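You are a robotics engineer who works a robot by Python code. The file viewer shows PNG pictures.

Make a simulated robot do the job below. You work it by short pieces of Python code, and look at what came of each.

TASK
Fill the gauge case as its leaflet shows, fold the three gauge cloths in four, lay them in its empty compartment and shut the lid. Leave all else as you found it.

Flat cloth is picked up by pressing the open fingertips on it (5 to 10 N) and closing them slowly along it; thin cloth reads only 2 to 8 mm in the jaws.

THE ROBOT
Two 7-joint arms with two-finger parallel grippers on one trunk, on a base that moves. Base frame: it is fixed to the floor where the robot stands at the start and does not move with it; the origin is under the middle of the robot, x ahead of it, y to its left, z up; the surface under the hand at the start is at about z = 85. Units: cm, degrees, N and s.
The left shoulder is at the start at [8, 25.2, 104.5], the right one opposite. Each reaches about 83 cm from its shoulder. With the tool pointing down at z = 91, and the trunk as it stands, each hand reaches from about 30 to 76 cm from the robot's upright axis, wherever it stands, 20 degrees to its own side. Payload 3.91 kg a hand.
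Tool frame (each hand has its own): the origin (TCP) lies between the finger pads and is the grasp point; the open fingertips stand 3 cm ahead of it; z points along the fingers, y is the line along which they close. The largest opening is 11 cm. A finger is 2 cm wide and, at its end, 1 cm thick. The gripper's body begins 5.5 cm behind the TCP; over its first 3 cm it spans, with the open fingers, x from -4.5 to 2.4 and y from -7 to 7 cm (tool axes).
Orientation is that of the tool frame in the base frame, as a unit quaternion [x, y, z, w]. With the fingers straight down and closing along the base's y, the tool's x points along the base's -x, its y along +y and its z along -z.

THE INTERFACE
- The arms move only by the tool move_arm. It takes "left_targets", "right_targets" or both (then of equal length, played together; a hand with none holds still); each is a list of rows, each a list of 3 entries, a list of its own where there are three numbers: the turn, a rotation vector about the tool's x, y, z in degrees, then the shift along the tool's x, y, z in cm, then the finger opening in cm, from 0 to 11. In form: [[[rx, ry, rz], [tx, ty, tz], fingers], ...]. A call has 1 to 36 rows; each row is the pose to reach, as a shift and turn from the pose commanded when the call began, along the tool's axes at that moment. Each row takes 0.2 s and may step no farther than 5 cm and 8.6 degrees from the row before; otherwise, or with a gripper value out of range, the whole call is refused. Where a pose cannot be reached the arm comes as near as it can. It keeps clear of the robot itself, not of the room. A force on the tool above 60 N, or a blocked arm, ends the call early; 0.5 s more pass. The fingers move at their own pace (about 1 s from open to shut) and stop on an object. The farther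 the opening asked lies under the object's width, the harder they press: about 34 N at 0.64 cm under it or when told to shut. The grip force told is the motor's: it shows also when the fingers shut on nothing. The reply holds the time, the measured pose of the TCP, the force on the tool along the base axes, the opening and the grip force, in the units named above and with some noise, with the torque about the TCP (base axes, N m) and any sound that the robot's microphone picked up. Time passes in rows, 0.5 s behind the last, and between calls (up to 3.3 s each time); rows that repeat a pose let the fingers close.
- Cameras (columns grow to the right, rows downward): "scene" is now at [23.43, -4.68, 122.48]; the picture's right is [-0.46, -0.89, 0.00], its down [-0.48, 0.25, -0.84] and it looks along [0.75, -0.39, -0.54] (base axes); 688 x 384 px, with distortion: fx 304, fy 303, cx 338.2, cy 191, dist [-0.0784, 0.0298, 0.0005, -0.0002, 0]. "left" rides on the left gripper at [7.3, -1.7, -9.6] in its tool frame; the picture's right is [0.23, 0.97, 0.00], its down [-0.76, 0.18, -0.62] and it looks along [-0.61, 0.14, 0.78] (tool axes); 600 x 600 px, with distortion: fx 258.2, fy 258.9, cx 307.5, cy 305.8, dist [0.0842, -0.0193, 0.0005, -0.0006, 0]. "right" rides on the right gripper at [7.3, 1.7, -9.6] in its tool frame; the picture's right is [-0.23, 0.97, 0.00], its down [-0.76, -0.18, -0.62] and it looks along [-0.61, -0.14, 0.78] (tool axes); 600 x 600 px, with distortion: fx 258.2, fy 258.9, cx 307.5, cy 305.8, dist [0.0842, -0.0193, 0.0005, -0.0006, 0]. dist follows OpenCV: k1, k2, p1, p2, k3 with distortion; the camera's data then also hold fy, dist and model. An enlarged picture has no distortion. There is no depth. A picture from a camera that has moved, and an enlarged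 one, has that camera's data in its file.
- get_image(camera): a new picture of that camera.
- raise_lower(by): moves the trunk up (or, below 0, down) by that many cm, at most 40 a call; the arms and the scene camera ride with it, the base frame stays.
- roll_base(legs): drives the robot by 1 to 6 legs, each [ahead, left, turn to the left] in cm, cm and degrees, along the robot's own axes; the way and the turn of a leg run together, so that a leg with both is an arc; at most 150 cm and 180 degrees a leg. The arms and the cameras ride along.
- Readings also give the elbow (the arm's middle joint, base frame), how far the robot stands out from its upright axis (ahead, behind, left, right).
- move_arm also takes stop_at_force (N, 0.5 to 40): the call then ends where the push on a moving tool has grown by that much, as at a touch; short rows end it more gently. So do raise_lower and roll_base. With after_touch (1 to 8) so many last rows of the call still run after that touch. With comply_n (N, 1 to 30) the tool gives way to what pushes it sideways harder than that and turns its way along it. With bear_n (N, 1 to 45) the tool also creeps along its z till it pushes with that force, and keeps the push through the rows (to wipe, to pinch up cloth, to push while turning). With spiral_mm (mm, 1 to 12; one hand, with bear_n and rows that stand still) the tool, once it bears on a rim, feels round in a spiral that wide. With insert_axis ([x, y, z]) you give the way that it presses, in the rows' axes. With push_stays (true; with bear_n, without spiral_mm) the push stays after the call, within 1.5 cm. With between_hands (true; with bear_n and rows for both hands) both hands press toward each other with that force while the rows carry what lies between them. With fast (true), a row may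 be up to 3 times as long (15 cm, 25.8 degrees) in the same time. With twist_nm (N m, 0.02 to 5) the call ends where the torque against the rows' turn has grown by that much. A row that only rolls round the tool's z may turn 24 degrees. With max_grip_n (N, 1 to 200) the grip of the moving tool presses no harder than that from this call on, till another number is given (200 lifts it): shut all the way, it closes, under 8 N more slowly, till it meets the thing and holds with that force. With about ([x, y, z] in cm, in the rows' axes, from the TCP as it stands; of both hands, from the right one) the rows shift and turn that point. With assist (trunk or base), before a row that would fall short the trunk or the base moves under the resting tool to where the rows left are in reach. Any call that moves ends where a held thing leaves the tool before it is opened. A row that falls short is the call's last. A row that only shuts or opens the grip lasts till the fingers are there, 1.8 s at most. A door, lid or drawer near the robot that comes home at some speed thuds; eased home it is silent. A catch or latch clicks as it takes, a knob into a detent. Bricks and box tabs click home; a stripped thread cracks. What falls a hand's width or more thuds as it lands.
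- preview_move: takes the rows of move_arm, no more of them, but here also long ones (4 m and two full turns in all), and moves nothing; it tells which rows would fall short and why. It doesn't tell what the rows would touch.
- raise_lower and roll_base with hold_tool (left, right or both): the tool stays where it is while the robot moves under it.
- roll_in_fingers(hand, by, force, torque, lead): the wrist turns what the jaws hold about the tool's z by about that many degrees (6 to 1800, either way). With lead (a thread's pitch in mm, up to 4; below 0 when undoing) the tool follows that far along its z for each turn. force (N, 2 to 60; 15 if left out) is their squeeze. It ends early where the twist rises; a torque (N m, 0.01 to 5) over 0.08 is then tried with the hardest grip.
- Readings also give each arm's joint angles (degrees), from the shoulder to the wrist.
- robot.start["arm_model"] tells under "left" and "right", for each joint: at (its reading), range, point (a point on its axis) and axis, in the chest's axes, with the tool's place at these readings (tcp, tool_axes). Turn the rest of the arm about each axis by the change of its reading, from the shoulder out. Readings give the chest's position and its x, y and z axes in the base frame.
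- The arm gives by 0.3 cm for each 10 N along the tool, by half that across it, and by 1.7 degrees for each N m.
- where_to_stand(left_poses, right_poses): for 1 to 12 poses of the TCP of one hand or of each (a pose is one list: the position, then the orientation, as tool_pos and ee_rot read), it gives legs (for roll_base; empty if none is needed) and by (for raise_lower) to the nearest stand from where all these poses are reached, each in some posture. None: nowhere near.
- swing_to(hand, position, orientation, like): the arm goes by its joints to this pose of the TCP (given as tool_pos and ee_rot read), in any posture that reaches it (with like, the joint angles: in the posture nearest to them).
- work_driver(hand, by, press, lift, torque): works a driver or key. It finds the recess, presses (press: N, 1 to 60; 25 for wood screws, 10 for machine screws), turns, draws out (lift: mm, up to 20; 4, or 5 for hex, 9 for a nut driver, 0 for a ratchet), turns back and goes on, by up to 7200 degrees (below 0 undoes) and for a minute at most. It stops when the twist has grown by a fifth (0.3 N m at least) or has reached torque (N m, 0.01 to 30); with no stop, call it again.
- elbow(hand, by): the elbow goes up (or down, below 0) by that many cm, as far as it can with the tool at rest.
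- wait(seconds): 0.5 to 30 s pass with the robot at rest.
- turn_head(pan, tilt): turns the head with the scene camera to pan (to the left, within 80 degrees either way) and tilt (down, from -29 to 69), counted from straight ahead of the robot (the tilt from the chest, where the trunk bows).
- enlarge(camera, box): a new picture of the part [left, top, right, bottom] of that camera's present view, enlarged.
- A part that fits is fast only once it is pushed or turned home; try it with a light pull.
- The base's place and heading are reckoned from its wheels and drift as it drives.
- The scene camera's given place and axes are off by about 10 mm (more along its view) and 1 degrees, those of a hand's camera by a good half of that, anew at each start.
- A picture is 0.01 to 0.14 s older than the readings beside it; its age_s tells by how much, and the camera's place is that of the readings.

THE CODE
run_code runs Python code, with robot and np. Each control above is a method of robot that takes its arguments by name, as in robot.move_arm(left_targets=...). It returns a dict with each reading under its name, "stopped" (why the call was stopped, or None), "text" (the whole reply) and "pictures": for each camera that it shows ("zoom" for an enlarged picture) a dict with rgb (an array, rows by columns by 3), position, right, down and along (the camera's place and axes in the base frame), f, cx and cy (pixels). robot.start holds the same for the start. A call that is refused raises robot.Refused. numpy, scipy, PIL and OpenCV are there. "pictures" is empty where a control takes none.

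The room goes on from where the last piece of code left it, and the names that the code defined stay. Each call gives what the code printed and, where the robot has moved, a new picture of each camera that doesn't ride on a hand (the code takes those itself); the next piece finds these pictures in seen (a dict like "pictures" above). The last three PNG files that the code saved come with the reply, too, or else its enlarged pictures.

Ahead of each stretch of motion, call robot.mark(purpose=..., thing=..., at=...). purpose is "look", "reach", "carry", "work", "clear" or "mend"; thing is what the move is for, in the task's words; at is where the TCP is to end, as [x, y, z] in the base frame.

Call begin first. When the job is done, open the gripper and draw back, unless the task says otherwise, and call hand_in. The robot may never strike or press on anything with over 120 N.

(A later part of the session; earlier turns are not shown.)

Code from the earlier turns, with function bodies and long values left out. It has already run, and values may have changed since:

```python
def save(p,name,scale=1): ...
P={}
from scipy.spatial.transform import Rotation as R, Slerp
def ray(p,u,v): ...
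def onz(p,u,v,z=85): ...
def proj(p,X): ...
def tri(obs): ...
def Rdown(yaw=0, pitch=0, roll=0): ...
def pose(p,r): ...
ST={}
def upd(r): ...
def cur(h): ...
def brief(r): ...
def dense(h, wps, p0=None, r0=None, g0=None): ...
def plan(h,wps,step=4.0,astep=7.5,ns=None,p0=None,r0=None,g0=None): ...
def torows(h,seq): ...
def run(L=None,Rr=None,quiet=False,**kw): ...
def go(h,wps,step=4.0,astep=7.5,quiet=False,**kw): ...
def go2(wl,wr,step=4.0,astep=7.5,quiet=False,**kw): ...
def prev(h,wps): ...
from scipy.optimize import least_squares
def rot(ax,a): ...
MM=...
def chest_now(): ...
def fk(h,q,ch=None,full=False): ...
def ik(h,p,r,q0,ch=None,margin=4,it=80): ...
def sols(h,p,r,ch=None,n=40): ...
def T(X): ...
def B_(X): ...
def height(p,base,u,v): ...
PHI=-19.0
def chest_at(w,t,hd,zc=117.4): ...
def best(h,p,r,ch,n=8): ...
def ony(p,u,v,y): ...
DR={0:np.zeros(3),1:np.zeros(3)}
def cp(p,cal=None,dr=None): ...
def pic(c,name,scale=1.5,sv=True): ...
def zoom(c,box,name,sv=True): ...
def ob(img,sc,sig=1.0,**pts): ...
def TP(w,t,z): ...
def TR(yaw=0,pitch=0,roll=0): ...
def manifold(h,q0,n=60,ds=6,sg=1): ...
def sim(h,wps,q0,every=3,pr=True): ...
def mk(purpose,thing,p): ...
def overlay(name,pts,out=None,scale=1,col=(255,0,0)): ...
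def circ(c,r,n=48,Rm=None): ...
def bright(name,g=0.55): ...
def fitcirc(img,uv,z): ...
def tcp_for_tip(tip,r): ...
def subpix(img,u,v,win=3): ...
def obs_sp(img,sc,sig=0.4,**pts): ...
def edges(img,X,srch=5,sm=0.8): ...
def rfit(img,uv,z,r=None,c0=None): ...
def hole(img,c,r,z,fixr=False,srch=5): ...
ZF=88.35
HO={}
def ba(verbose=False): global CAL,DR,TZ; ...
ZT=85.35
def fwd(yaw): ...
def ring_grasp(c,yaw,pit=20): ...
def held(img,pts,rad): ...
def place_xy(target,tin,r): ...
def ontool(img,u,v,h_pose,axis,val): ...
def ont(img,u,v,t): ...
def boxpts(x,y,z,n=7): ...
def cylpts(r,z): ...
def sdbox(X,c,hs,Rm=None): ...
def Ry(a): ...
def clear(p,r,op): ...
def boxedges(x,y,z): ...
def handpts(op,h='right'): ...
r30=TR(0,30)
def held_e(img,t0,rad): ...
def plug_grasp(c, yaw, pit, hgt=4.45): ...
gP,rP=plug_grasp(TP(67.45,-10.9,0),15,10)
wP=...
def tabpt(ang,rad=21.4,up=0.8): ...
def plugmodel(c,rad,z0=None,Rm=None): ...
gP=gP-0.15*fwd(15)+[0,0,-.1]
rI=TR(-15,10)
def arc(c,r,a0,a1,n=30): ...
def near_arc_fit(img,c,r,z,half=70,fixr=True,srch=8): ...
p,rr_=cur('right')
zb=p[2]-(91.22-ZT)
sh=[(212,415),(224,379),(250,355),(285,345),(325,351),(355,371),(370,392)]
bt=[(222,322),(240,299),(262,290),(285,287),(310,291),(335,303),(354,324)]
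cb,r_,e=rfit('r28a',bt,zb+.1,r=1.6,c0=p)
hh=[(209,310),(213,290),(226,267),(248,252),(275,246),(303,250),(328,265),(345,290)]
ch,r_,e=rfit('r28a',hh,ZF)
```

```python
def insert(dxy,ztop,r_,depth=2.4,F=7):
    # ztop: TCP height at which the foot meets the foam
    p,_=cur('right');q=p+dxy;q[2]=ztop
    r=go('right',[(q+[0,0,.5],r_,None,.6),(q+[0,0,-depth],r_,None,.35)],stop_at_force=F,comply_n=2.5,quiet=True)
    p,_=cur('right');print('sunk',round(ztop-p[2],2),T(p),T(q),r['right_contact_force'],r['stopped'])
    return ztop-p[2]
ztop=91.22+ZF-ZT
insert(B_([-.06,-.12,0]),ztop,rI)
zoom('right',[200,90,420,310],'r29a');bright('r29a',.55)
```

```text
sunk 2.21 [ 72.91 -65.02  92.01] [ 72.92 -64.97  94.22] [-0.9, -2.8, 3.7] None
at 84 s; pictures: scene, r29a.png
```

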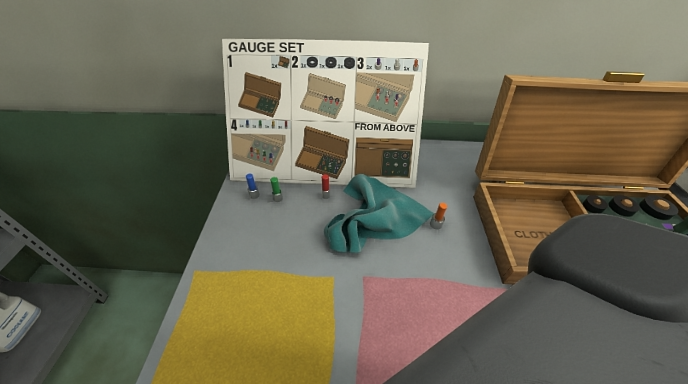

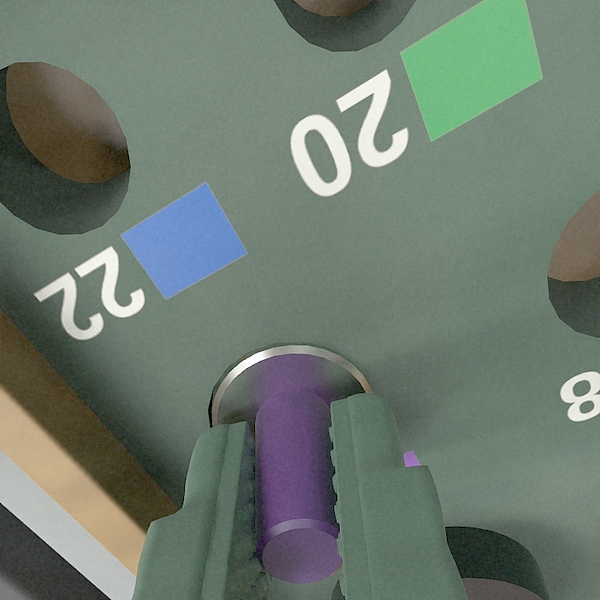

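```python
p,_=cur('right')
mk('clear','purple plug gauge',p+[0,0,5])
go('right',[(p,rI,3.0)],quiet=True)
gO,rO=plug_grasp(TP(75.7,-18.9,0),10,10,4.35)
mk('reach','orange plug gauge',gO)
r=go('right',[(p+[0,0,4],rI,3.0,2),(TP(73,-58,99),TR(-12,10),4.5),(TP(74.5,-26,99),TR(7,10)),(gO+[0,0,4.5],rO,4.5,3)])
zoom('right',[200,130,420,350],'r30a')
def plugmodel(c,rad,z0=None):
    c=np.array([c[0],c[1],ZT if z0 is None else z0]);return [circ(c+[0,0,.1],rad),circ(c+[0,0,2.0],rad),circ(c+[0,0,5.8],.65)]
overlay('r30a',plugmodel(TP(75.7,-18.9,0),1.25))
```

```text
t=89.3 stopped=None
 left: pos [57.93, 24.5, 112.02] q [0.838, 0.539, -0.073, 0.047] F [0.4, -0.1, -0.5] w 11.0 g 0.0
 right: pos [65.41, -42.54, 95.83] q [0.082, 0.993, -0.007, 0.086] F [0.5, -0.4, 0.3] w 4.54 g 0.0
 right joints allow a turn about the tool's z of: [100.0, -240.0]
at 89 s; pictures: scene, r30a.png
```

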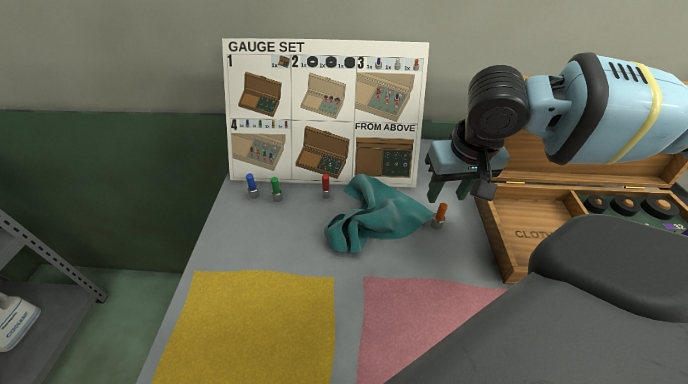

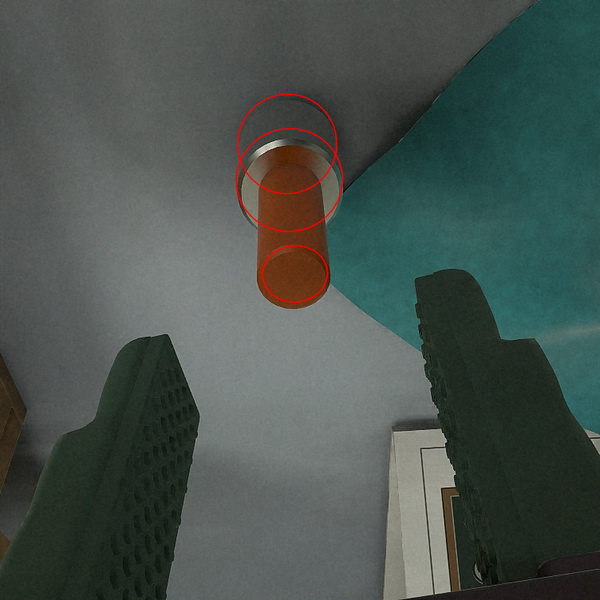

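```python
def grab_plug(g,r_):
    go('right',[(g+[0,0,1.5],r_,4.5,1.6),(g,r_,4.5,.8)],quiet=True)
    r=go('right',[(g,r_,0.0)],quiet=True);print('grip',r['right_gripper_width'],r['right_grip_force'],r['right_contact_force'],T(cur('right')[0]))
    return cur('right')[0][2]
def over_hole(hc,r_,zg,up=1.7):
    q=np.array([hc[0],hc[1],ZF+4.35])-r_.apply([0,0,1.5]);q[2]=zg+ZF-ZT+up;return q
def measure(name,rad,hc,zg,show=True):
    zoom('right',[220,130,400,310],name)
    p,rr_=cur('right');zb=p[2]-(zg-ZT)
    ax=p+rr_.apply([0,0,1.5])
    cb,_,e1=near_arc_fit(name,ax,rad,zb+.1,half=60,srch=9)
    ch,_,e2=near_arc_fit(name,hc,rad+.02,ZF,half=65,srch=14)
    print('foot',T(cb),round(e1,3),'axis guess',T(ax),'hole',T(ch),round(e2,3),'diff',T(ch-cb)[:2])
    sv=P[name]['rgb'];P[name]['rgb']=(255*(sv/255.)**.55).astype(np.uint8)
    o=cp(name)['position'];az=np.degrees(np.arctan2(o[1]-cb[1],o[0]-cb[0]))
    overlay(name,[x for a in range(-80,81,20) for x in (arc(cb,rad,az+a-3,az+a+3,3),arc(ch,rad+.02,az+a-3,az+a+3,3))],scale=1.3);P[name]['rgb']=sv
    d=ch-cb;d[2]=0;return d
zg=grab_plug(gO+0.05*fwd(10),rO)
rI=TR(-5,10);hc=TP(73.1,-52.5,ZF);q=over_hole(hc,rI,zg)
mk('carry','orange plug gauge',q-[0,0,3.9])
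go('right',[(gO+[0,0,3],rO,None,1.5),(gO+B_([-.5,-3,7]),None),(q+B_([0,5,2.5]),rI),(q,rI,None,3)],quiet=True)
d=measure('r31a',1.25,hc,zg)
```

```text
grip 1.42 33.9 [0.0, 0.0, -0.2] [ 75.54 -18.96  91.2 ]
foot [ 73.23 -52.61  90.1 ] 0.004 axis guess [ 73.18 -52.53  94.37] hole [ 73.04 -52.47  88.35] 0.004 diff [-0.19  0.14]
at 94 s; pictures: scene, r31a.png
```

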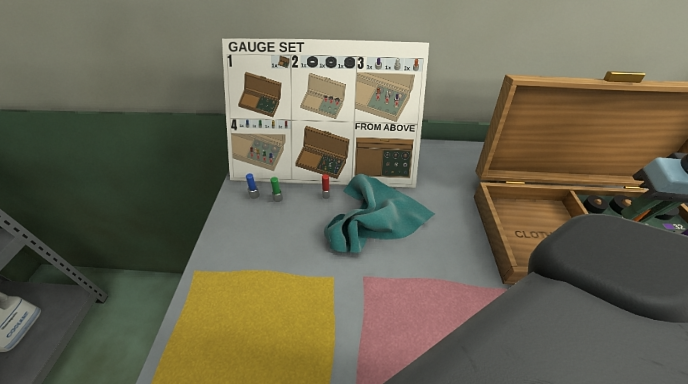

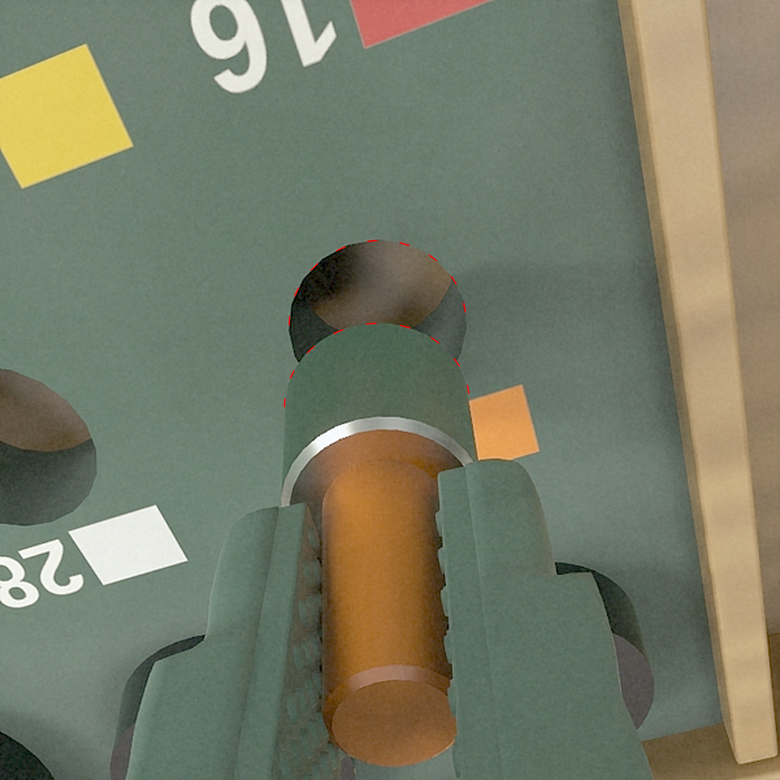

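```python
insert(d,zg+ZF-ZT,rI)
zoom('right',[200,90,420,310],'r32a');bright('r32a',.55)
```

```text
sunk 2.2 [ 72.71 -52.35  92.  ] [ 72.72 -52.37  94.2 ] [1.8, -1.1, 5.4] None
at 97 s; pictures: scene, r32a.png
```

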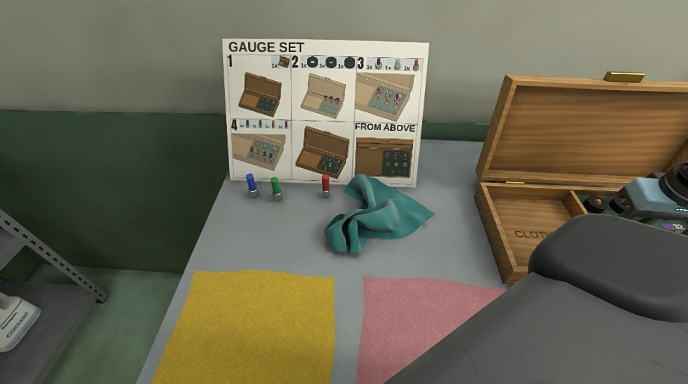

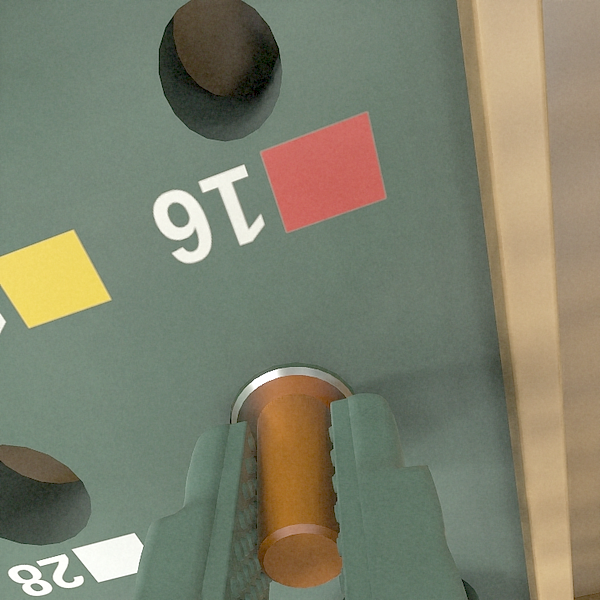

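```python
p,_=cur('right')
mk('clear','orange plug gauge',p+[0,0,5])
go('right',[(p,rI,3.0)],quiet=True)
zoom('scene',[585,55,665,100],'s33a')
w=[(p+[0,0,4],rI,3.0,2),(TP(75,-51,106),TR(0,15),7.5),(TP(80,-49,116),TR(0,20),7.5)]
print(prev('right',w))
mk('reach','lid of the gauge case',TP(89.5,-48.9,113))
r=go('right',w);print(ST['right_joint angles'])
pic('right','r33')
```

```text
every row is in reach
t=100.5 stopped=None
 left: pos [57.94, 24.51, 112.01] q [0.837, 0.54, -0.073, 0.047] F [0.3, 0.3, -0.4] w 11.0 g 0.1
 right: pos [59.73, -72.57, 116.03] q [0.164, 0.971, -0.025, 0.172] F [0.1, -1.1, -0.4] w 7.54 g 0.0
 right joints allow a turn about the tool's z of: [150.0, -190.0]
[110.6, 113.9, -57.3, 101.0, 90.0, -100.1, 21.6]
at 100 s; pictures: scene, s33a.png, r33.png
```

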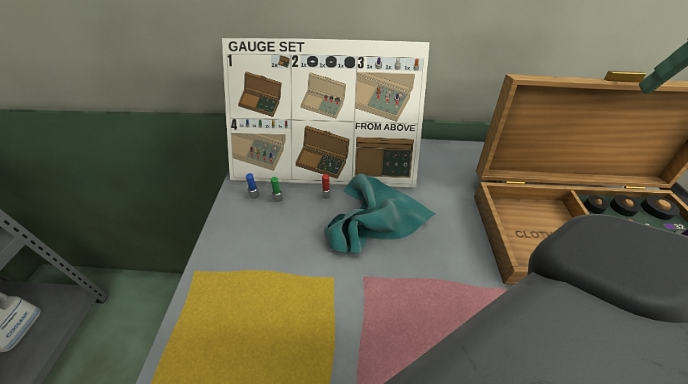

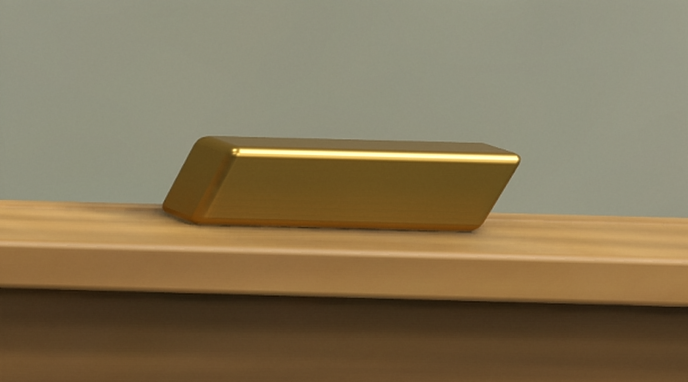

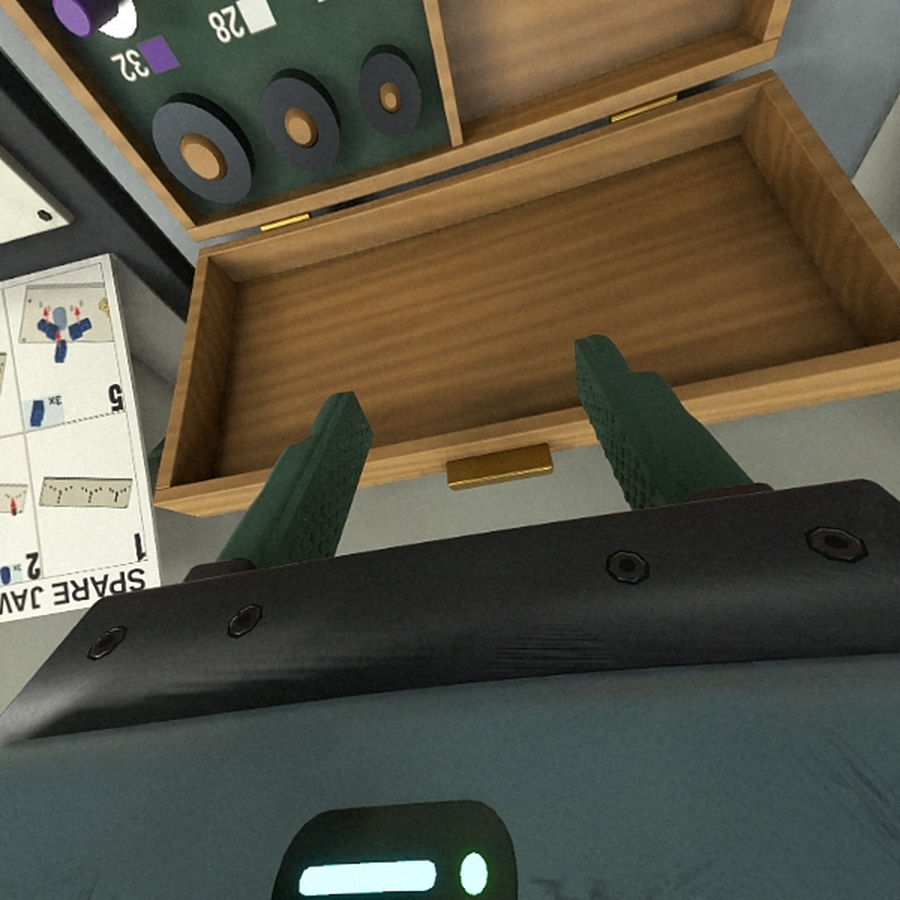

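```python
zoom('right',[280,260,390,370],'r33a');bright('r33a',.7)
print('hingeL',T(tri([(cp('r33'),611/1.5,118/1.5),(cp('r24a'),0,0)][:1]+[(cp('r23a'),50,347),(cp('s19a'),470,317)])[0]),T(tri([(cp('r33'),676/1.5,98/1.5),(cp('r23a'),95,310),(cp('s19a'),398,315)])[0]))
print('hingeR',T(tri([(cp('r33'),310/1.5,216/1.5),(cp('r17a'),186,440),(cp('r14a'),490,483)][:2])[0]),T(tri([(cp('r33'),260/1.5,228/1.5),(cp('r17a'),93,458),(cp('r14a'),373,501)])[0]))
```

```text
hingeL [ 84.43 -37.96  89.93] [ 84.54 -33.99  89.83]
hingeR [ 84.96 -60.14  89.73] [ 84.59 -63.92  90.07]
at 100 s; pictures: r33a.png
```

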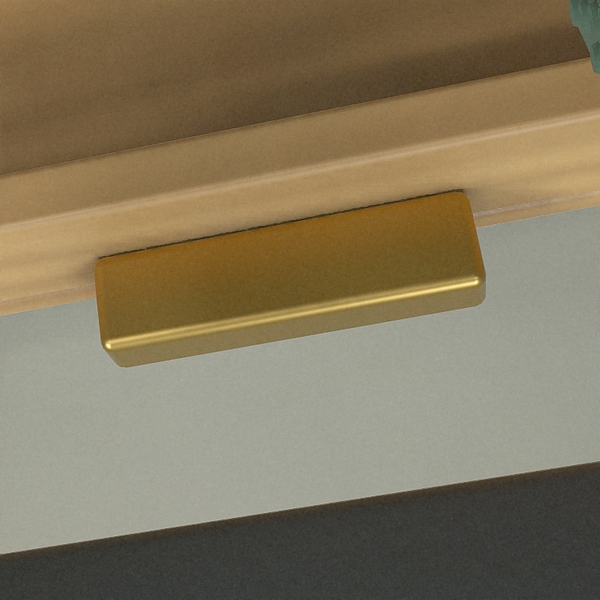

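```python
tb={}
for n,a,b in [('footL',(470,192),(198,225)),('footR',(96,261),(477,232)),('topL',(487,279),(232,152)),('topR',(101,347),(521,158)),('topbackL',(483,304),(202,137)),('topbackR',(122,367),(480,144))]:
    X,e=tri([(cp('r33a'),*a),(cp('s33a'),*b)]);tb[n]=T(X);print(n,T(X),np.round(e,2))
for n,a,b in [('footL',(470,192),(1022,122)),('topL',(487,279),(1019,111)),('topR',(101,347),(1071,110))]:
    X,e=tri([(cp('r33a'),*a),(cp('s1'),b[0]/2,b[1]/2)]);print(n,T(X),np.round(e,2))
print('lid corners',ont('r33',156/1.5,498/1.5,-69.7),ont('r33',199/1.5,249/1.5,-69.7),ont('r33',774/1.5,71/1.5,-28.3),ont('r33',196/1.5,517/1.5,-69.7))
```

```text
footL [ 89.99 -46.01 110.35] [0.14 0.14]
footR [ 90.33 -52.12 110.16] [0.1 0.1]
topL [ 90.36 -46.03 111.74] [0.11 0.11]
topR [ 90.67 -52.2  111.59] [0.08 0.08]
topbackL [ 91.4  -46.09 111.61] [0.12 0.12]
topbackR [ 91.66 -52.09 111.49] [0.1 0.1]
footL [ 90.32 -45.96 110.33] [0.03 0.03]
topL [ 91.34 -45.93 111.36] [0.02 0.02]
topR [ 90.73 -52.2  111.64] [0.02 0.02]
lid corners [ 88.47 -69.7  110.14] [ 85.18 -69.7   89.74] [ 85.09 -28.3   89.98] [ 91.44 -69.7  110.22]
at 100 s; pictures: none, as the robot has not moved
```

```python
HINGE=np.array([84.55,-49.1,89.9])
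def lidpose(a,pit,rad=22.1,up=2.2,d=2.6,t=None):
    X=tabpt(a,rad,up)
    if t is not None:X[1]=t
    r_=TR(0,pit);return B_(X)-r_.apply([0,0,d]),r_
print(tabpt(101,22.1,2.2))
def chestB(w,t,hd):
    cp_,cR=chest_at(w,t,hd);Rz=rot([0,0,1],np.radians(PHI));return Rz@cp_,Rz@cR
def simch(h,poses,q0,ch,pr=False):
    q=np.array(q0,float);worst=0;rg=MM[h]['rg'];mm=99
    for p_,r_ in poses:
        for _ in range(4):
            q,e=ik(h,p_,r_,q,ch,margin=2)
            # drift away from limits
            m=np.minimum(q-rg[:,0],rg[:,1]-q);gq=np.where(m<20,np.sign(rg.mean(1)-q)*(20-m),0)
            pp,Ro,pts,axs=fk(h,q,ch,True);J=np.vstack([np.cross(axs,pp-pts).T,20*axs.T]);v=np.linalg.svd(J)[2][-1];q=q+np.clip(v@gq,-3,3)*v
        q,e=ik(h,p_,r_,q,ch,margin=2);worst=max(worst,e);mm=min(mm,np.minimum(q-rg[:,0],rg[:,1]-q).min())
        if pr:print(T(p_).round(),q.round(),T(fk(h,q,ch,True)[2][3]).round(),round(e,2))
    return round(worst,2),round(mm,1),q
for w0,t0,hd in[(20,-7.6,25),(20,-7.6,15),(20,-7.6,5),(22,-12,10),(22,-16,5)]:
    ch=chestB(w0,t0,hd)
    for p1,p2 in[(15,45),(20,55)]:
        poses=[lidpose(a,p2+(p1-p2)*a/101) for a in np.linspace(101,0,15)]
        a_,b_,q=simch('right',poses,ST['right_joint angles'],ch)
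        print(w0,t0,hd,p1,p2,a_,b_,q.round(),[simch('right',[plug_grasp(TP(95.5,-38.5,0),0,pt)],[110,50,-100,60,90,-70,30],ch)[:2] for pt in(10,20)])
```

```text
[ 90.93 -49.1  111.17]
20 -7.6 25 15 45 1.11 2.0 [  98.  145. -111.  142.   33.  -24.   55.] [(np.float64(0.0), np.float64(45.0)), (np.float64(0.01), np.float64(45.8))]
20 -7.6 25 20 55 1.75 2.0 [  88.  142. -118.  142.  -34.  -23.  118.] [(np.float64(0.0), np.float64(45.0)), (np.float64(0.01), np.float64(45.8))]
20 -7.6 15 15 45 0.89 2.0 [ 109.  129. -111.  142.   38.  -37.   51.] [(np.float64(0.0), np.float64(43.9)), (np.float64(0.0), np.float64(47.4))]
20 -7.6 15 20 55 1.55 2.0 [ 110.  132. -119.  142.   11.  -28.   69.] [(np.float64(0.0), np.float64(43.9)), (np.float64(0.0), np.float64(47.4))]
20 -7.6 5 15 45 0.02 3.3 [ 94. 108. -96. 140.  31. -41.  66.] [(np.float64(0.55), np.float64(6.7)), (np.float64(0.01), np.float64(41.4))]
20 -7.6 5 20 55 0.31 2.0 [  94.  109. -105.  141.    3.  -37.   86.] [(np.float64(0.55), np.float64(6.7)), (np.float64(0.01), np.float64(41.4))]
22 -12 10 15 45 3.77 2.0 [ 142.  127. -130.  142.   47.  -53.   35.] [(np.float64(0.0), np.float64(43.5)), (np.float64(0.0), np.float64(46.5))]
22 -12 10 20 55 4.56 2.0 [ 119.  123. -128.  142.    9.  -29.   68.] [(np.float64(0.0), np.float64(43.5)), (np.float64(0.0), np.float64(46.5))]
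22 -16 5 15 45 4.47 2.0 [ 149.  103. -145.  142.   37.  -54.   59.] [(np.float64(0.01), np.float64(33.9)), (np.float64(0.02), np.float64(46.9))]
22 -16 5 20 55 5.69 2.0 [  2. 110. -29. 142. -26. -48. 128.] [(np.float64(0.01), np.float64(33.9)), (np.float64(0.02), np.float64(46.9))]
at 100 s; pictures: none, as the robot has not moved
```

```python
mk('reach','lid of the gauge case',lidpose(101,15)[0])
r=upd(robot.roll_base(legs=[[0,0,-30]],hold_tool='right'));brief(r);print(ST['robot x, y, heading'],ST['right_joint angles'],T(ST['right_tool_pos']),T(ST['left_tool_pos']))
STAND=2;DR[2]=np.zeros(3)
pic('right','r34');zoom('right',[280,260,390,370],'r34a');bright('r34a',.7)
```

```text
t=105.0 stopped=None
 left: pos [71.35, -0.23, 112.02] q [0.946, 0.313, -0.083, 0.027] F [0.4, -0.1, -0.6] w 11.0 g 0.0
 right: pos [60.73, -71.75, 116.01] q [0.157, 0.972, -0.026, 0.17] F [0.1, -0.4, -0.2] w 7.54 g 0.0
[16.65, -14.13, -13.6] [112.6, 60.0, -56.7, 83.9, 76.3, -104.0, 23.8] [ 80.78 -48.07 116.01] [ 67.54  23.01 112.02]
at 105 s; pictures: scene, r34.png, r34a.png
```

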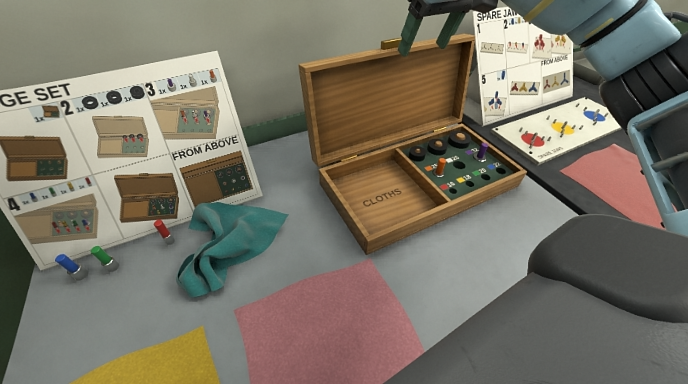

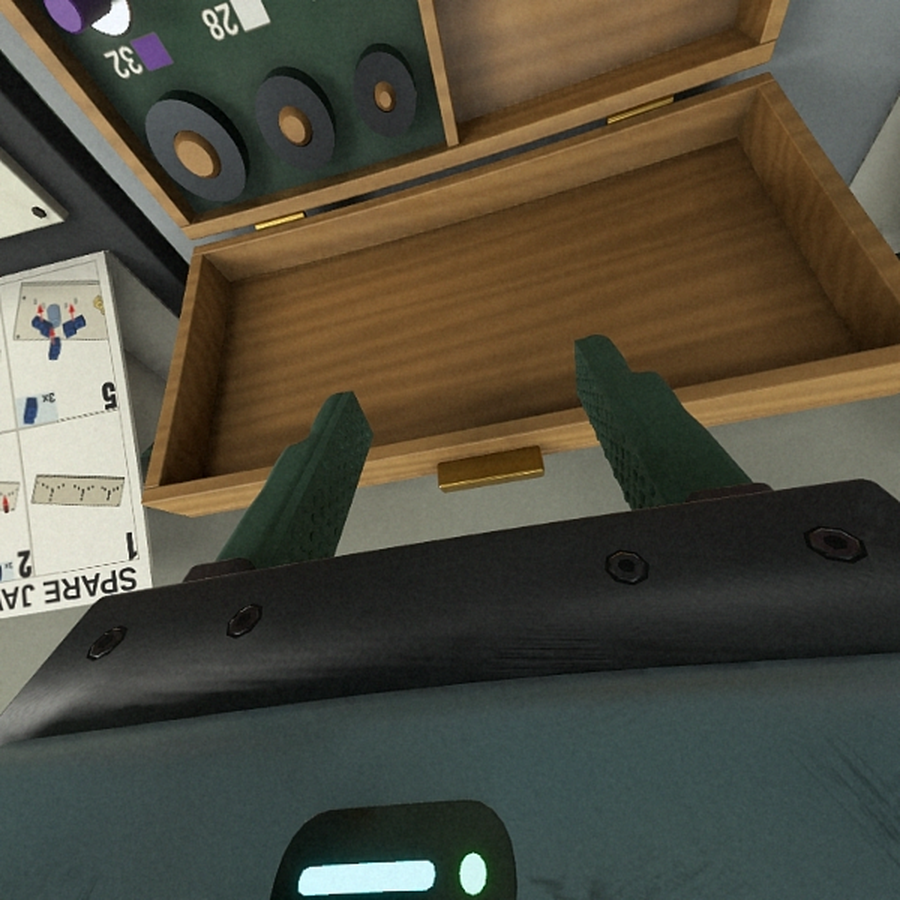

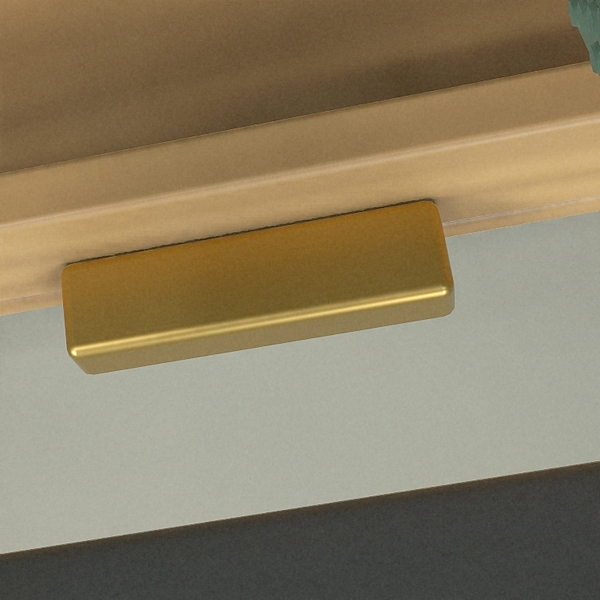

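```python
OFF=np.zeros(3);FR={1:(PHI,OFF.copy())}
def T(X): return R.from_euler('z',-PHI,degrees=True).apply(np.array(X,float)-OFF)
def Tv(X): return R.from_euler('z',-PHI,degrees=True).apply(np.array(X,float))
def TP(w,t,z): return B_([w,t,z])+OFF
def lidpose(a,pit,rad=22.1,up=2.2,d=2.6):
    r_=TR(0,pit);return TP(*tabpt(a,rad,up))-r_.apply([0,0,d]),r_
KP={}
KP['hL1']=T(onz(cp('r33'),611/1.5,118/1.5,89.9));KP['hL2']=T(onz(cp('r33'),676/1.5,98/1.5,89.9));KP['hR1']=T(onz(cp('r33'),310/1.5,216/1.5,89.9));KP['hR2']=T(onz(cp('r33'),260/1.5,228/1.5,89.9))
KP['p3']=T(onz(cp('r33'),201/1.5,159/1.5,90.43));KP['p1']=T(onz(cp('r33'),389/1.5,100/1.5,90.43));KP['lidR']=ont('r33',156/1.5,498/1.5,-69.7)
KP.update({k:tb[k] for k in('footL','footR','topL','topR')})
def register(obs,fitz=True,apply=True):
    global PHI,OFF
    c0=np.array([75,-45,0.]);base=TP(*c0)
    def f(x): 
        return np.concatenate([(proj(cp(im),base+x[:3]+R.from_euler('z',PHI+x[3],degrees=True).apply(np.array(X)-c0))[0]-[u,v])/sg for im,X,u,v,sg in obs]+[[x[2]/(.3 if fitz else .01),x[3]/1.0]])
    s=least_squares(f,np.zeros(4),loss='soft_l1');x=s.x;print('shift',Tv(x[:3]),'turn',round(x[3],2),'res',np.round(s.fun[:-2],1))
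    if apply: PHI=PHI+x[3];OFF=base+x[:3]-R.from_euler('z',PHI,degrees=True).apply(c0)
register([('r34',KP[k],u/1.5,v/1.5,.7) for k,(u,v) in dict(hL1=(607,121),hL2=(672,100),hR1=(304,215),hR2=(254,227),p3=(194,157),p1=(383,99),lidR=(143,498)).items()]+[('r34a',KP[k],u,v,3) for k,(u,v) in dict(footL=(438,200),footR=(62,267),topL=(453,288),topR=(68,353)).items()])
print(PHI,OFF,KP['p3'],KP['p1'])
g0,rl0=lidpose(101,15)
w=[(g0+B_([-2,0,4.5]),rl0,7.5),(g0+B_([-.5,0,2.2]),rl0,7.5,1.5),(g0,rl0,7.5,1)]+[lidpose(a,45-30*a/101) for a in np.linspace(95,0,12)]
print(prev('right',w))
```

```text
shift [0.45 0.63 0.17] turn 0.43 res [-0.2 -0.4 -0.   1.2  0.   0.4 -0.5 -0.  -0.8 -0.2  0.2  0.6 -0.   0.9
  0.2 -1.   0.2 -0.5  0.7 -0.5 -0.3  0.3]
-18.572044856771548 [0.14 0.03 0.17] [ 80.03 -64.61  90.43] [ 80.06 -51.71  90.43]
every row is in reach
at 105 s; pictures: scene
```

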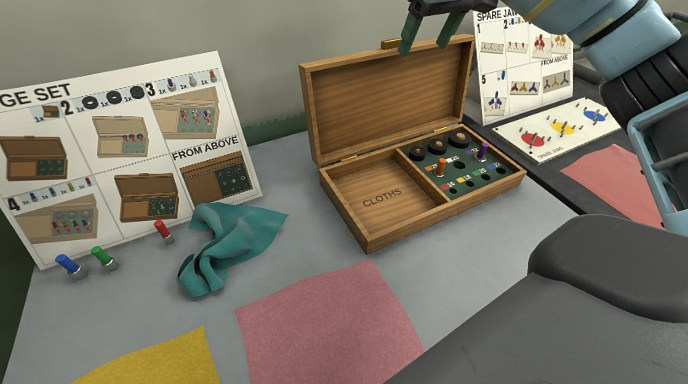

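```python
r=go('right',w[:2]);print(T(cur('right')[0]),T(g0))
zoom('right',[200,140,420,360],'r35a')
def tabbox(a):
    c=[TP(*(tabpt(a,rd,up)+[0,t,0])) for rd,up,t in[(21.1,1.65,-3.05),(21.1,1.65,3.05),(22.55,1.65,3.05),(22.55,1.65,-3.05),(21.1,1.65,-3.05)]]
    c2=[TP(*(tabpt(a,rd,up)+[0,t,0])) for rd,up,t in[(22.55,1.65,-3.05),(22.55,2.75,-3.05),(22.55,2.75,3.05),(22.55,1.65,3.05)]]
    return [np.array(c),np.array(c2)]
overlay('r35a',tabbox(101))
```

```text
t=106.6 stopped=None
 left: pos [71.32, -0.2, 112.04] q [0.946, 0.314, -0.083, 0.027] F [0.3, 0.0, -0.4] w 11.0 g 0.0
 right: pos [69.63, -75.1, 116.12] q [0.161, 0.978, -0.019, 0.128] F [0.3, -0.2, 0.4] w 7.54 g 0.0
 right joints allow a turn about the tool's z of: [170.0, -170.0]
[ 89.8  -49.08 115.95] [ 90.25 -49.1  113.69]
at 107 s; pictures: scene, r35a.png
```

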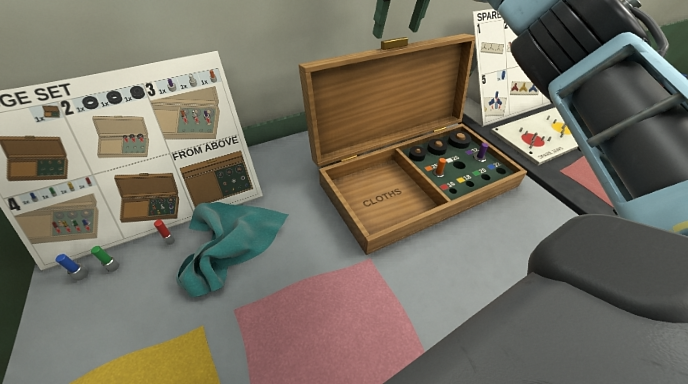

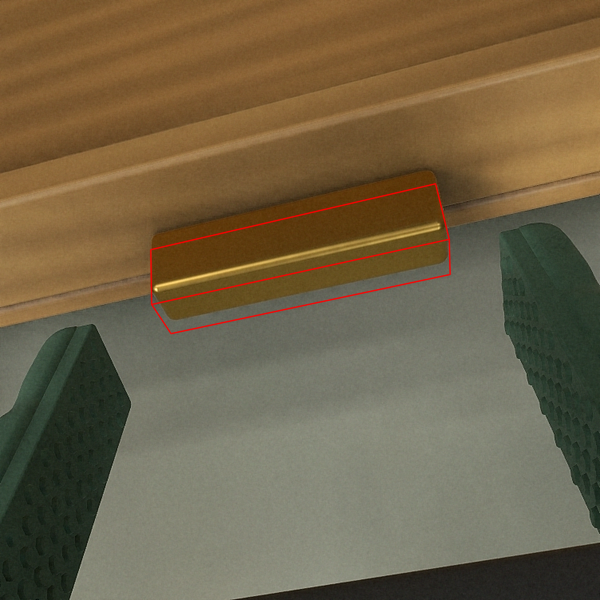

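```python
tb2={}
for n,a,b in [('footL',(438,200),(434,167)),('footR',(62,267),(152,235)),('topL',(453,288),(444,226)),('topR',(68,353),(153,291)),('topbackL',(450,314),(447,260)),('topbackR',(89,374),(171,320))]:
    X,e=tri([(cp('r34a'),*a),(cp('r35a'),*b)]);tb2[n]=T(X);print(n,T(X),np.round(e,2))
```

```text
footL [ 89.58 -46.07 110.65] [0.02 0.02]
footR [ 89.68 -51.93 110.57] [0.04 0.04]
topL [ 89.95 -46.13 111.98] [0.03 0.03]
topR [ 90.   -51.96 111.93] [0.06 0.06]
topbackL [ 90.75 -46.16 111.99] [0.01 0.01]
topbackR [ 90.82 -51.87 111.93] [0.03 0.03]
at 107 s; pictures: none, as the robot has not moved
```

```python
HINGE=np.array([84.55,-49.05,89.9])
g0,rl0=lidpose(101,15,22.1,1.8)
r=go('right',[(g0+B_([0,0,.8]),rl0,7.5,.8),(g0,rl0,7.5,.4)],stop_at_force=3,quiet=True);print(r['stopped'],r['right_contact_force'])
p,_=cur('right')
r=go('right',[(p,rl0,5.2),(p,rl0,5.2)]);print(T(cur('right')[0]),r['right_wrist_torque'])
zoom('right',[200,140,420,360],'r36a');bright('r36a',.6)
zoom('scene',[360,10,440,65],'s36a')
```

```text
None [0.1, -0.5, 0.0]
t=108.4 stopped=None
 left: pos [71.35, -0.18, 112.01] q [0.946, 0.314, -0.083, 0.027] F [0.4, 0.1, -0.3] w 11.0 g 0.0
 right: pos [69.69, -75.04, 113.89] q [0.161, 0.978, -0.019, 0.128] F [0.2, 0.5, 0.2] w 5.98 g 25.3
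 right joints allow a turn about the tool's z of: [170.0, -180.0]
[ 89.84 -49.01 113.72] [0.07, -0.09, -0.06]
at 108 s; pictures: scene, r36a.png, s36a.png
```

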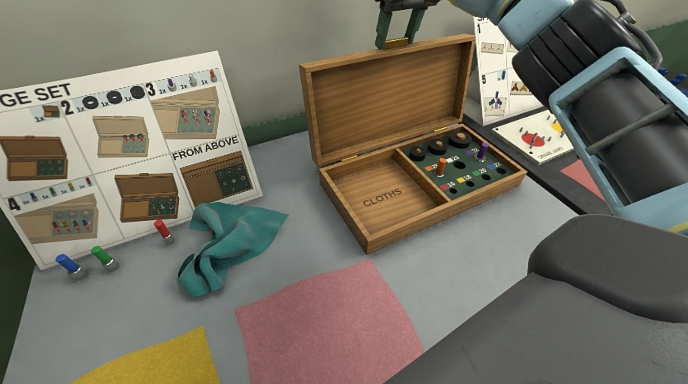

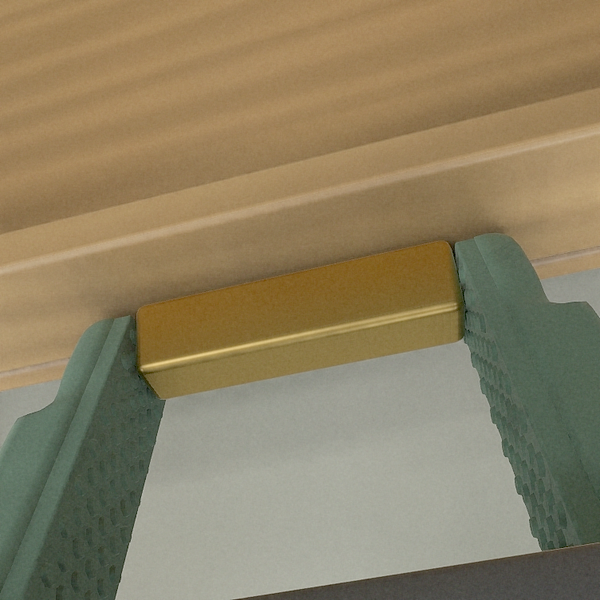

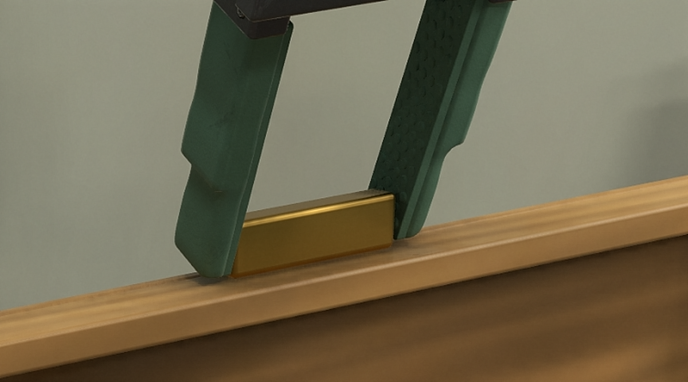

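```python
def lidarc(a0,a1,step=3.5,rad=22.1,up=1.8,g=5.2,p_open=15,p_shut=45):
    n=int(np.ceil(abs(a1-a0)/step));return [(*lidpose(a,p_shut+(p_open-p_shut)*a/101,rad,up),g) for a in np.linspace(a0,a1,n+1)[1:]]
def lidF(a):
    F=Tv(ST['right_contact_force']);a_=np.radians(a);print('a',a,'radial',round(F@[-np.cos(a_),0,np.sin(a_)],1),'opening',round(F@[np.sin(a_),0,np.cos(a_)],1),'side',round(F[1],1),'w',ST['right_gripper_width'],'q',ST['right_joint angles'])
mk('work','lid of the gauge case',lidpose(0,45)[0])
r=run(Rr=lidarc(101,55),quiet=True);print(r['stopped']);lidF(55)
zoom('right',[200,140,420,360],'r37a');bright('r37a',.6)
```

```text
None
a 55 radial 2.3 opening 0.6 side 1.9 w 5.98 q [98.2, 81.1, -51.6, 113.1, 80.1, -88.3, 34.8]
at 112 s; pictures: scene, r37a.png
```

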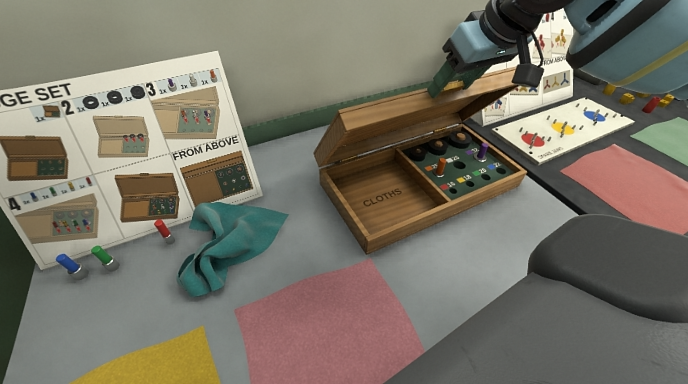

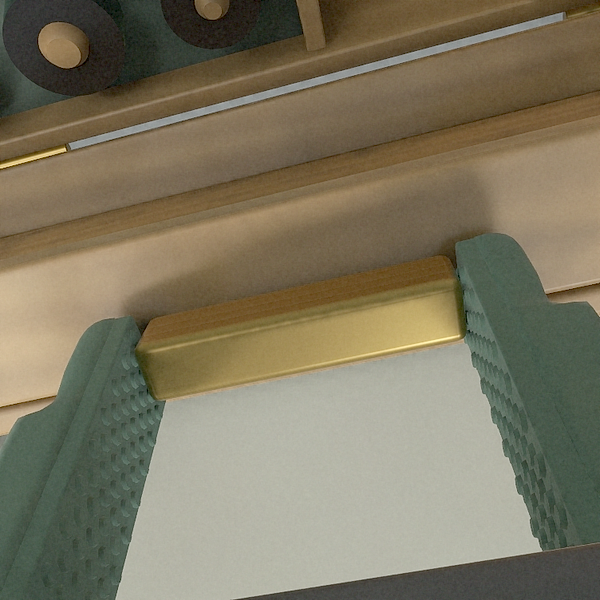

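```python
r=run(Rr=lidarc(55,12),quiet=True);print(r['stopped'],[x for x in r['text'].split('\n') if 'short' in x]);lidF(12)
zoom('right',[200,140,420,360],'r38a');bright('r38a',.6)
```

```text
None []
a 12 radial 3.7 opening 0.1 side 0.9 w 5.99 q [87.0, 109.3, -78.0, 141.3, 49.8, -45.8, 57.0]
at 115 s; pictures: scene, r38a.png
```

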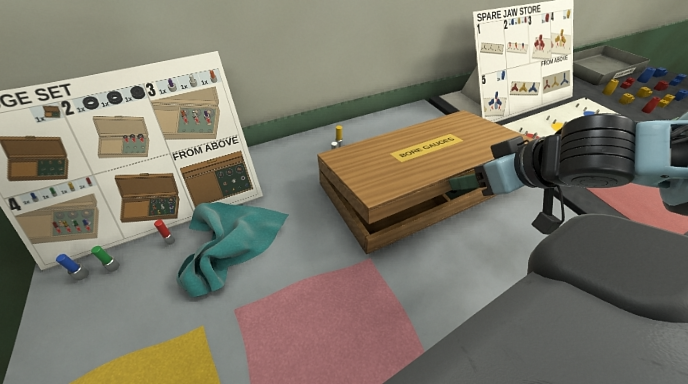

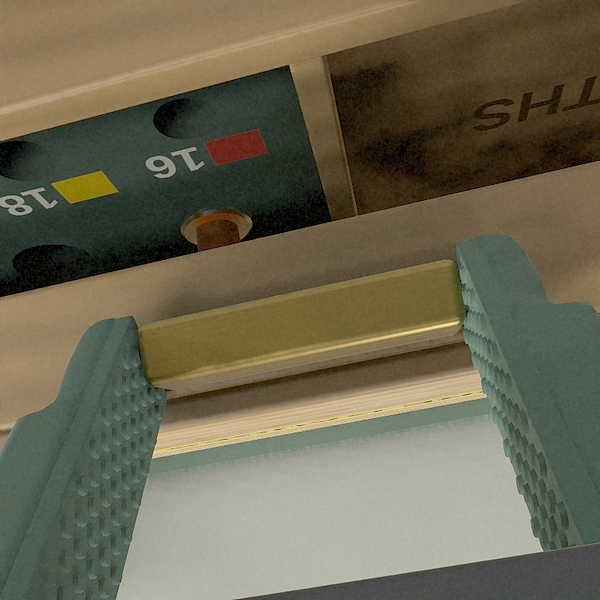

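```python
r=run(Rr=lidarc(12,0.5,step=1.5),quiet=True,stop_at_force=4);print(r['stopped'],r['text'].split('\n')[-2:]);lidF(0)
LID_SHUT=cur('right');print(T(LID_SHUT[0]),T(lidpose(0,45,22.1,1.8)[0]))
zoom('right',[200,140,420,360],'r39a');bright('r39a',.6)
zoom('scene',[300,100,400,170],'s39a')
zoom('scene',[330,140,520,260],'s39b')
```

```text
stopped in row 3 (right hand): the force on the tool changed by as much as was asked; the commanded pose now lies on the row's line, as far along as the tool got ['head pan, tilt: [-32.0, 44.9]', "stopped in row 3 (right hand): the force on the tool changed by as much as was asked; the commanded pose now lies on the row's line, as far along as the tool got"]
a 0 radial 2.4 opening -1.9 side -1.6 w 5.98 q [86.3, 109.2, -79.9, 141.5, 46.2, -44.8, 59.1]
[ 61.12 -49.12  97.27] [ 60.61 -49.05  93.54]
at 116 s; pictures: scene, r39a.png, s39a.png, s39b.png
```

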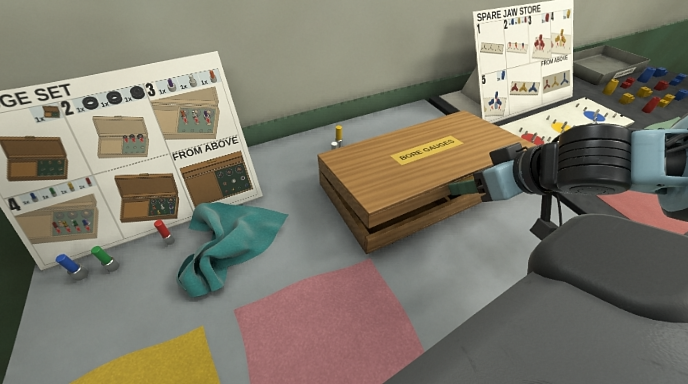

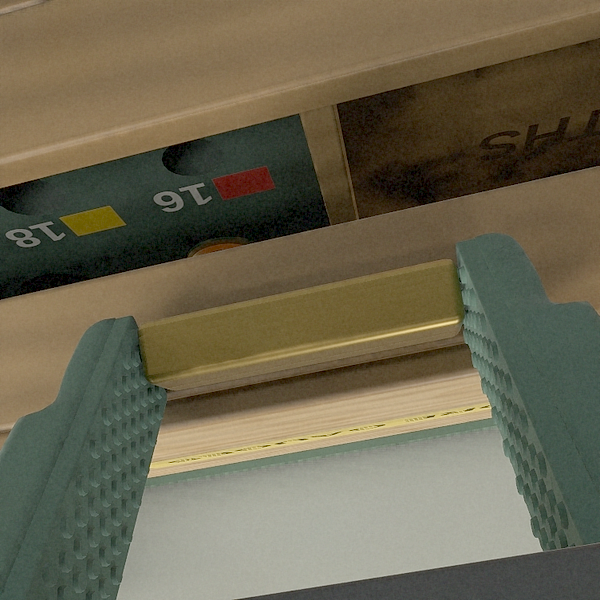

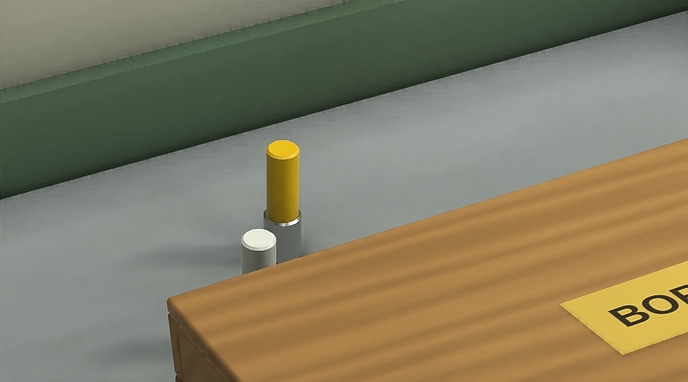

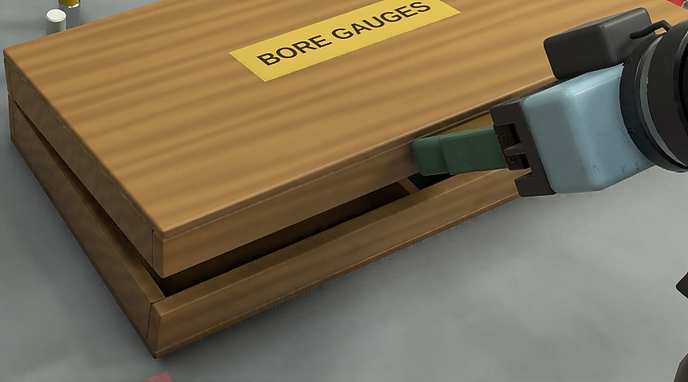

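```python
r=run(Rr=lidarc(9.3,0.6,step=1.6),quiet=True,stop_at_force=10);print(r['stopped'],r['text'].split('\n')[-2:]);lidF(0)
LID_SHUT=cur('right');print(T(LID_SHUT[0]),T(lidpose(0,45,22.1,1.8)[0]))
zoom('right',[200,140,420,360],'r39a');bright('r39a',.6)
zoom('scene',[330,140,520,260],'s39b')
```

```text
None ['head pan, tilt: [-32.0, 44.9]', 'heard: thud']
a 0 radial 4.9 opening 2.6 side -1.1 w 5.99 q [86.5, 108.1, -90.2, 141.5, 27.1, -40.4, 71.4]
[ 60.62 -49.04  94.01] [ 60.61 -49.05  93.54]
at 118 s; pictures: scene, r39a.png, s39b.png
```

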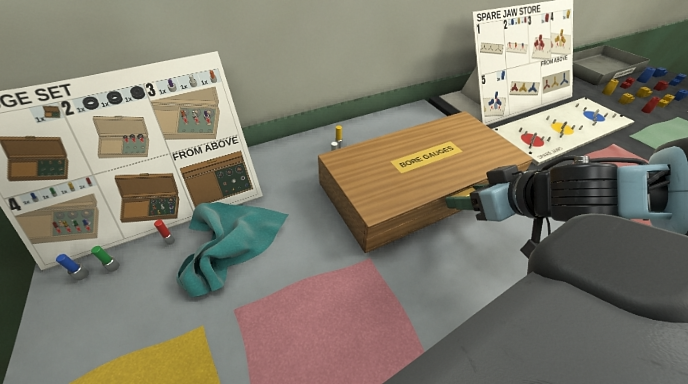

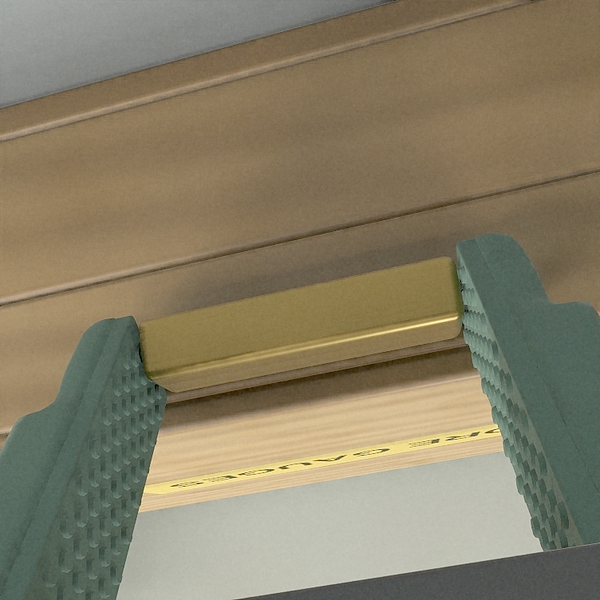

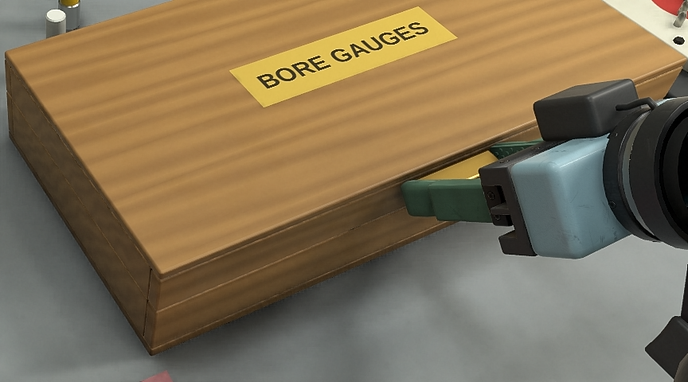

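```python
ZT=85.35+OFF[2];ZF=88.35+OFF[2]
print('yellow',T(onz(cp('s39a'),283,149,ZT+5.85)),'white',T(onz(cp('s39a'),258,238,ZT+5.85)))
print('lid top corners',T(onz(cp('s39a'),168,299,ZT+8.1)),T(onz(cp('s39b'),160,274,ZT+8.1)))
p,rl=cur('right')
gW,rW=plug_grasp(TP(89.1,-34.7,0),0,10,4.35)
w=[(p+B_([-1.2,0,2.2]),rl,7.5,1.5),(TP(64,-47,101),TR(0,30),7.5),(TP(78,-39,101),TR(0,14),4.5),(gW+B_([-1,0,6.5]),rW,4.5,3)]
print(prev('right',w+[(gW,rW)]))
mk('clear','lid of the gauge case',w[0][0])
go('right',[(p,rl,7.5)],quiet=True)
mk('reach','white plug gauge',gW)
r=go('right',w)
zoom('right',[170,100,450,380],'r40a')
overlay('r40a',plugmodel(TP(89.1,-34.7,0),1.4)+plugmodel(TP(95.5,-38.5,0),.9))
```

```text
yellow [ 94.54 -38.25  91.2 ] white [ 89.07 -34.38  91.2 ]
lid top corners [ 84.42 -28.34  93.45] [ 63.46 -28.36  93.45]
every row is in reach
t=122.9 stopped=None
 left: pos [71.36, -0.21, 112.01] q [0.946, 0.313, -0.082, 0.027] F [-0.1, 0.0, -0.3] w 11.0 g 0.0
 right: pos [72.5, -60.76, 97.44] q [0.16, 0.984, -0.015, 0.081] F [0.0, -0.4, 0.2] w 4.48 g 0.0
 right joints allow a turn about the tool's z of: [200.0, -200.0]
at 123 s; pictures: scene, r40a.png
```

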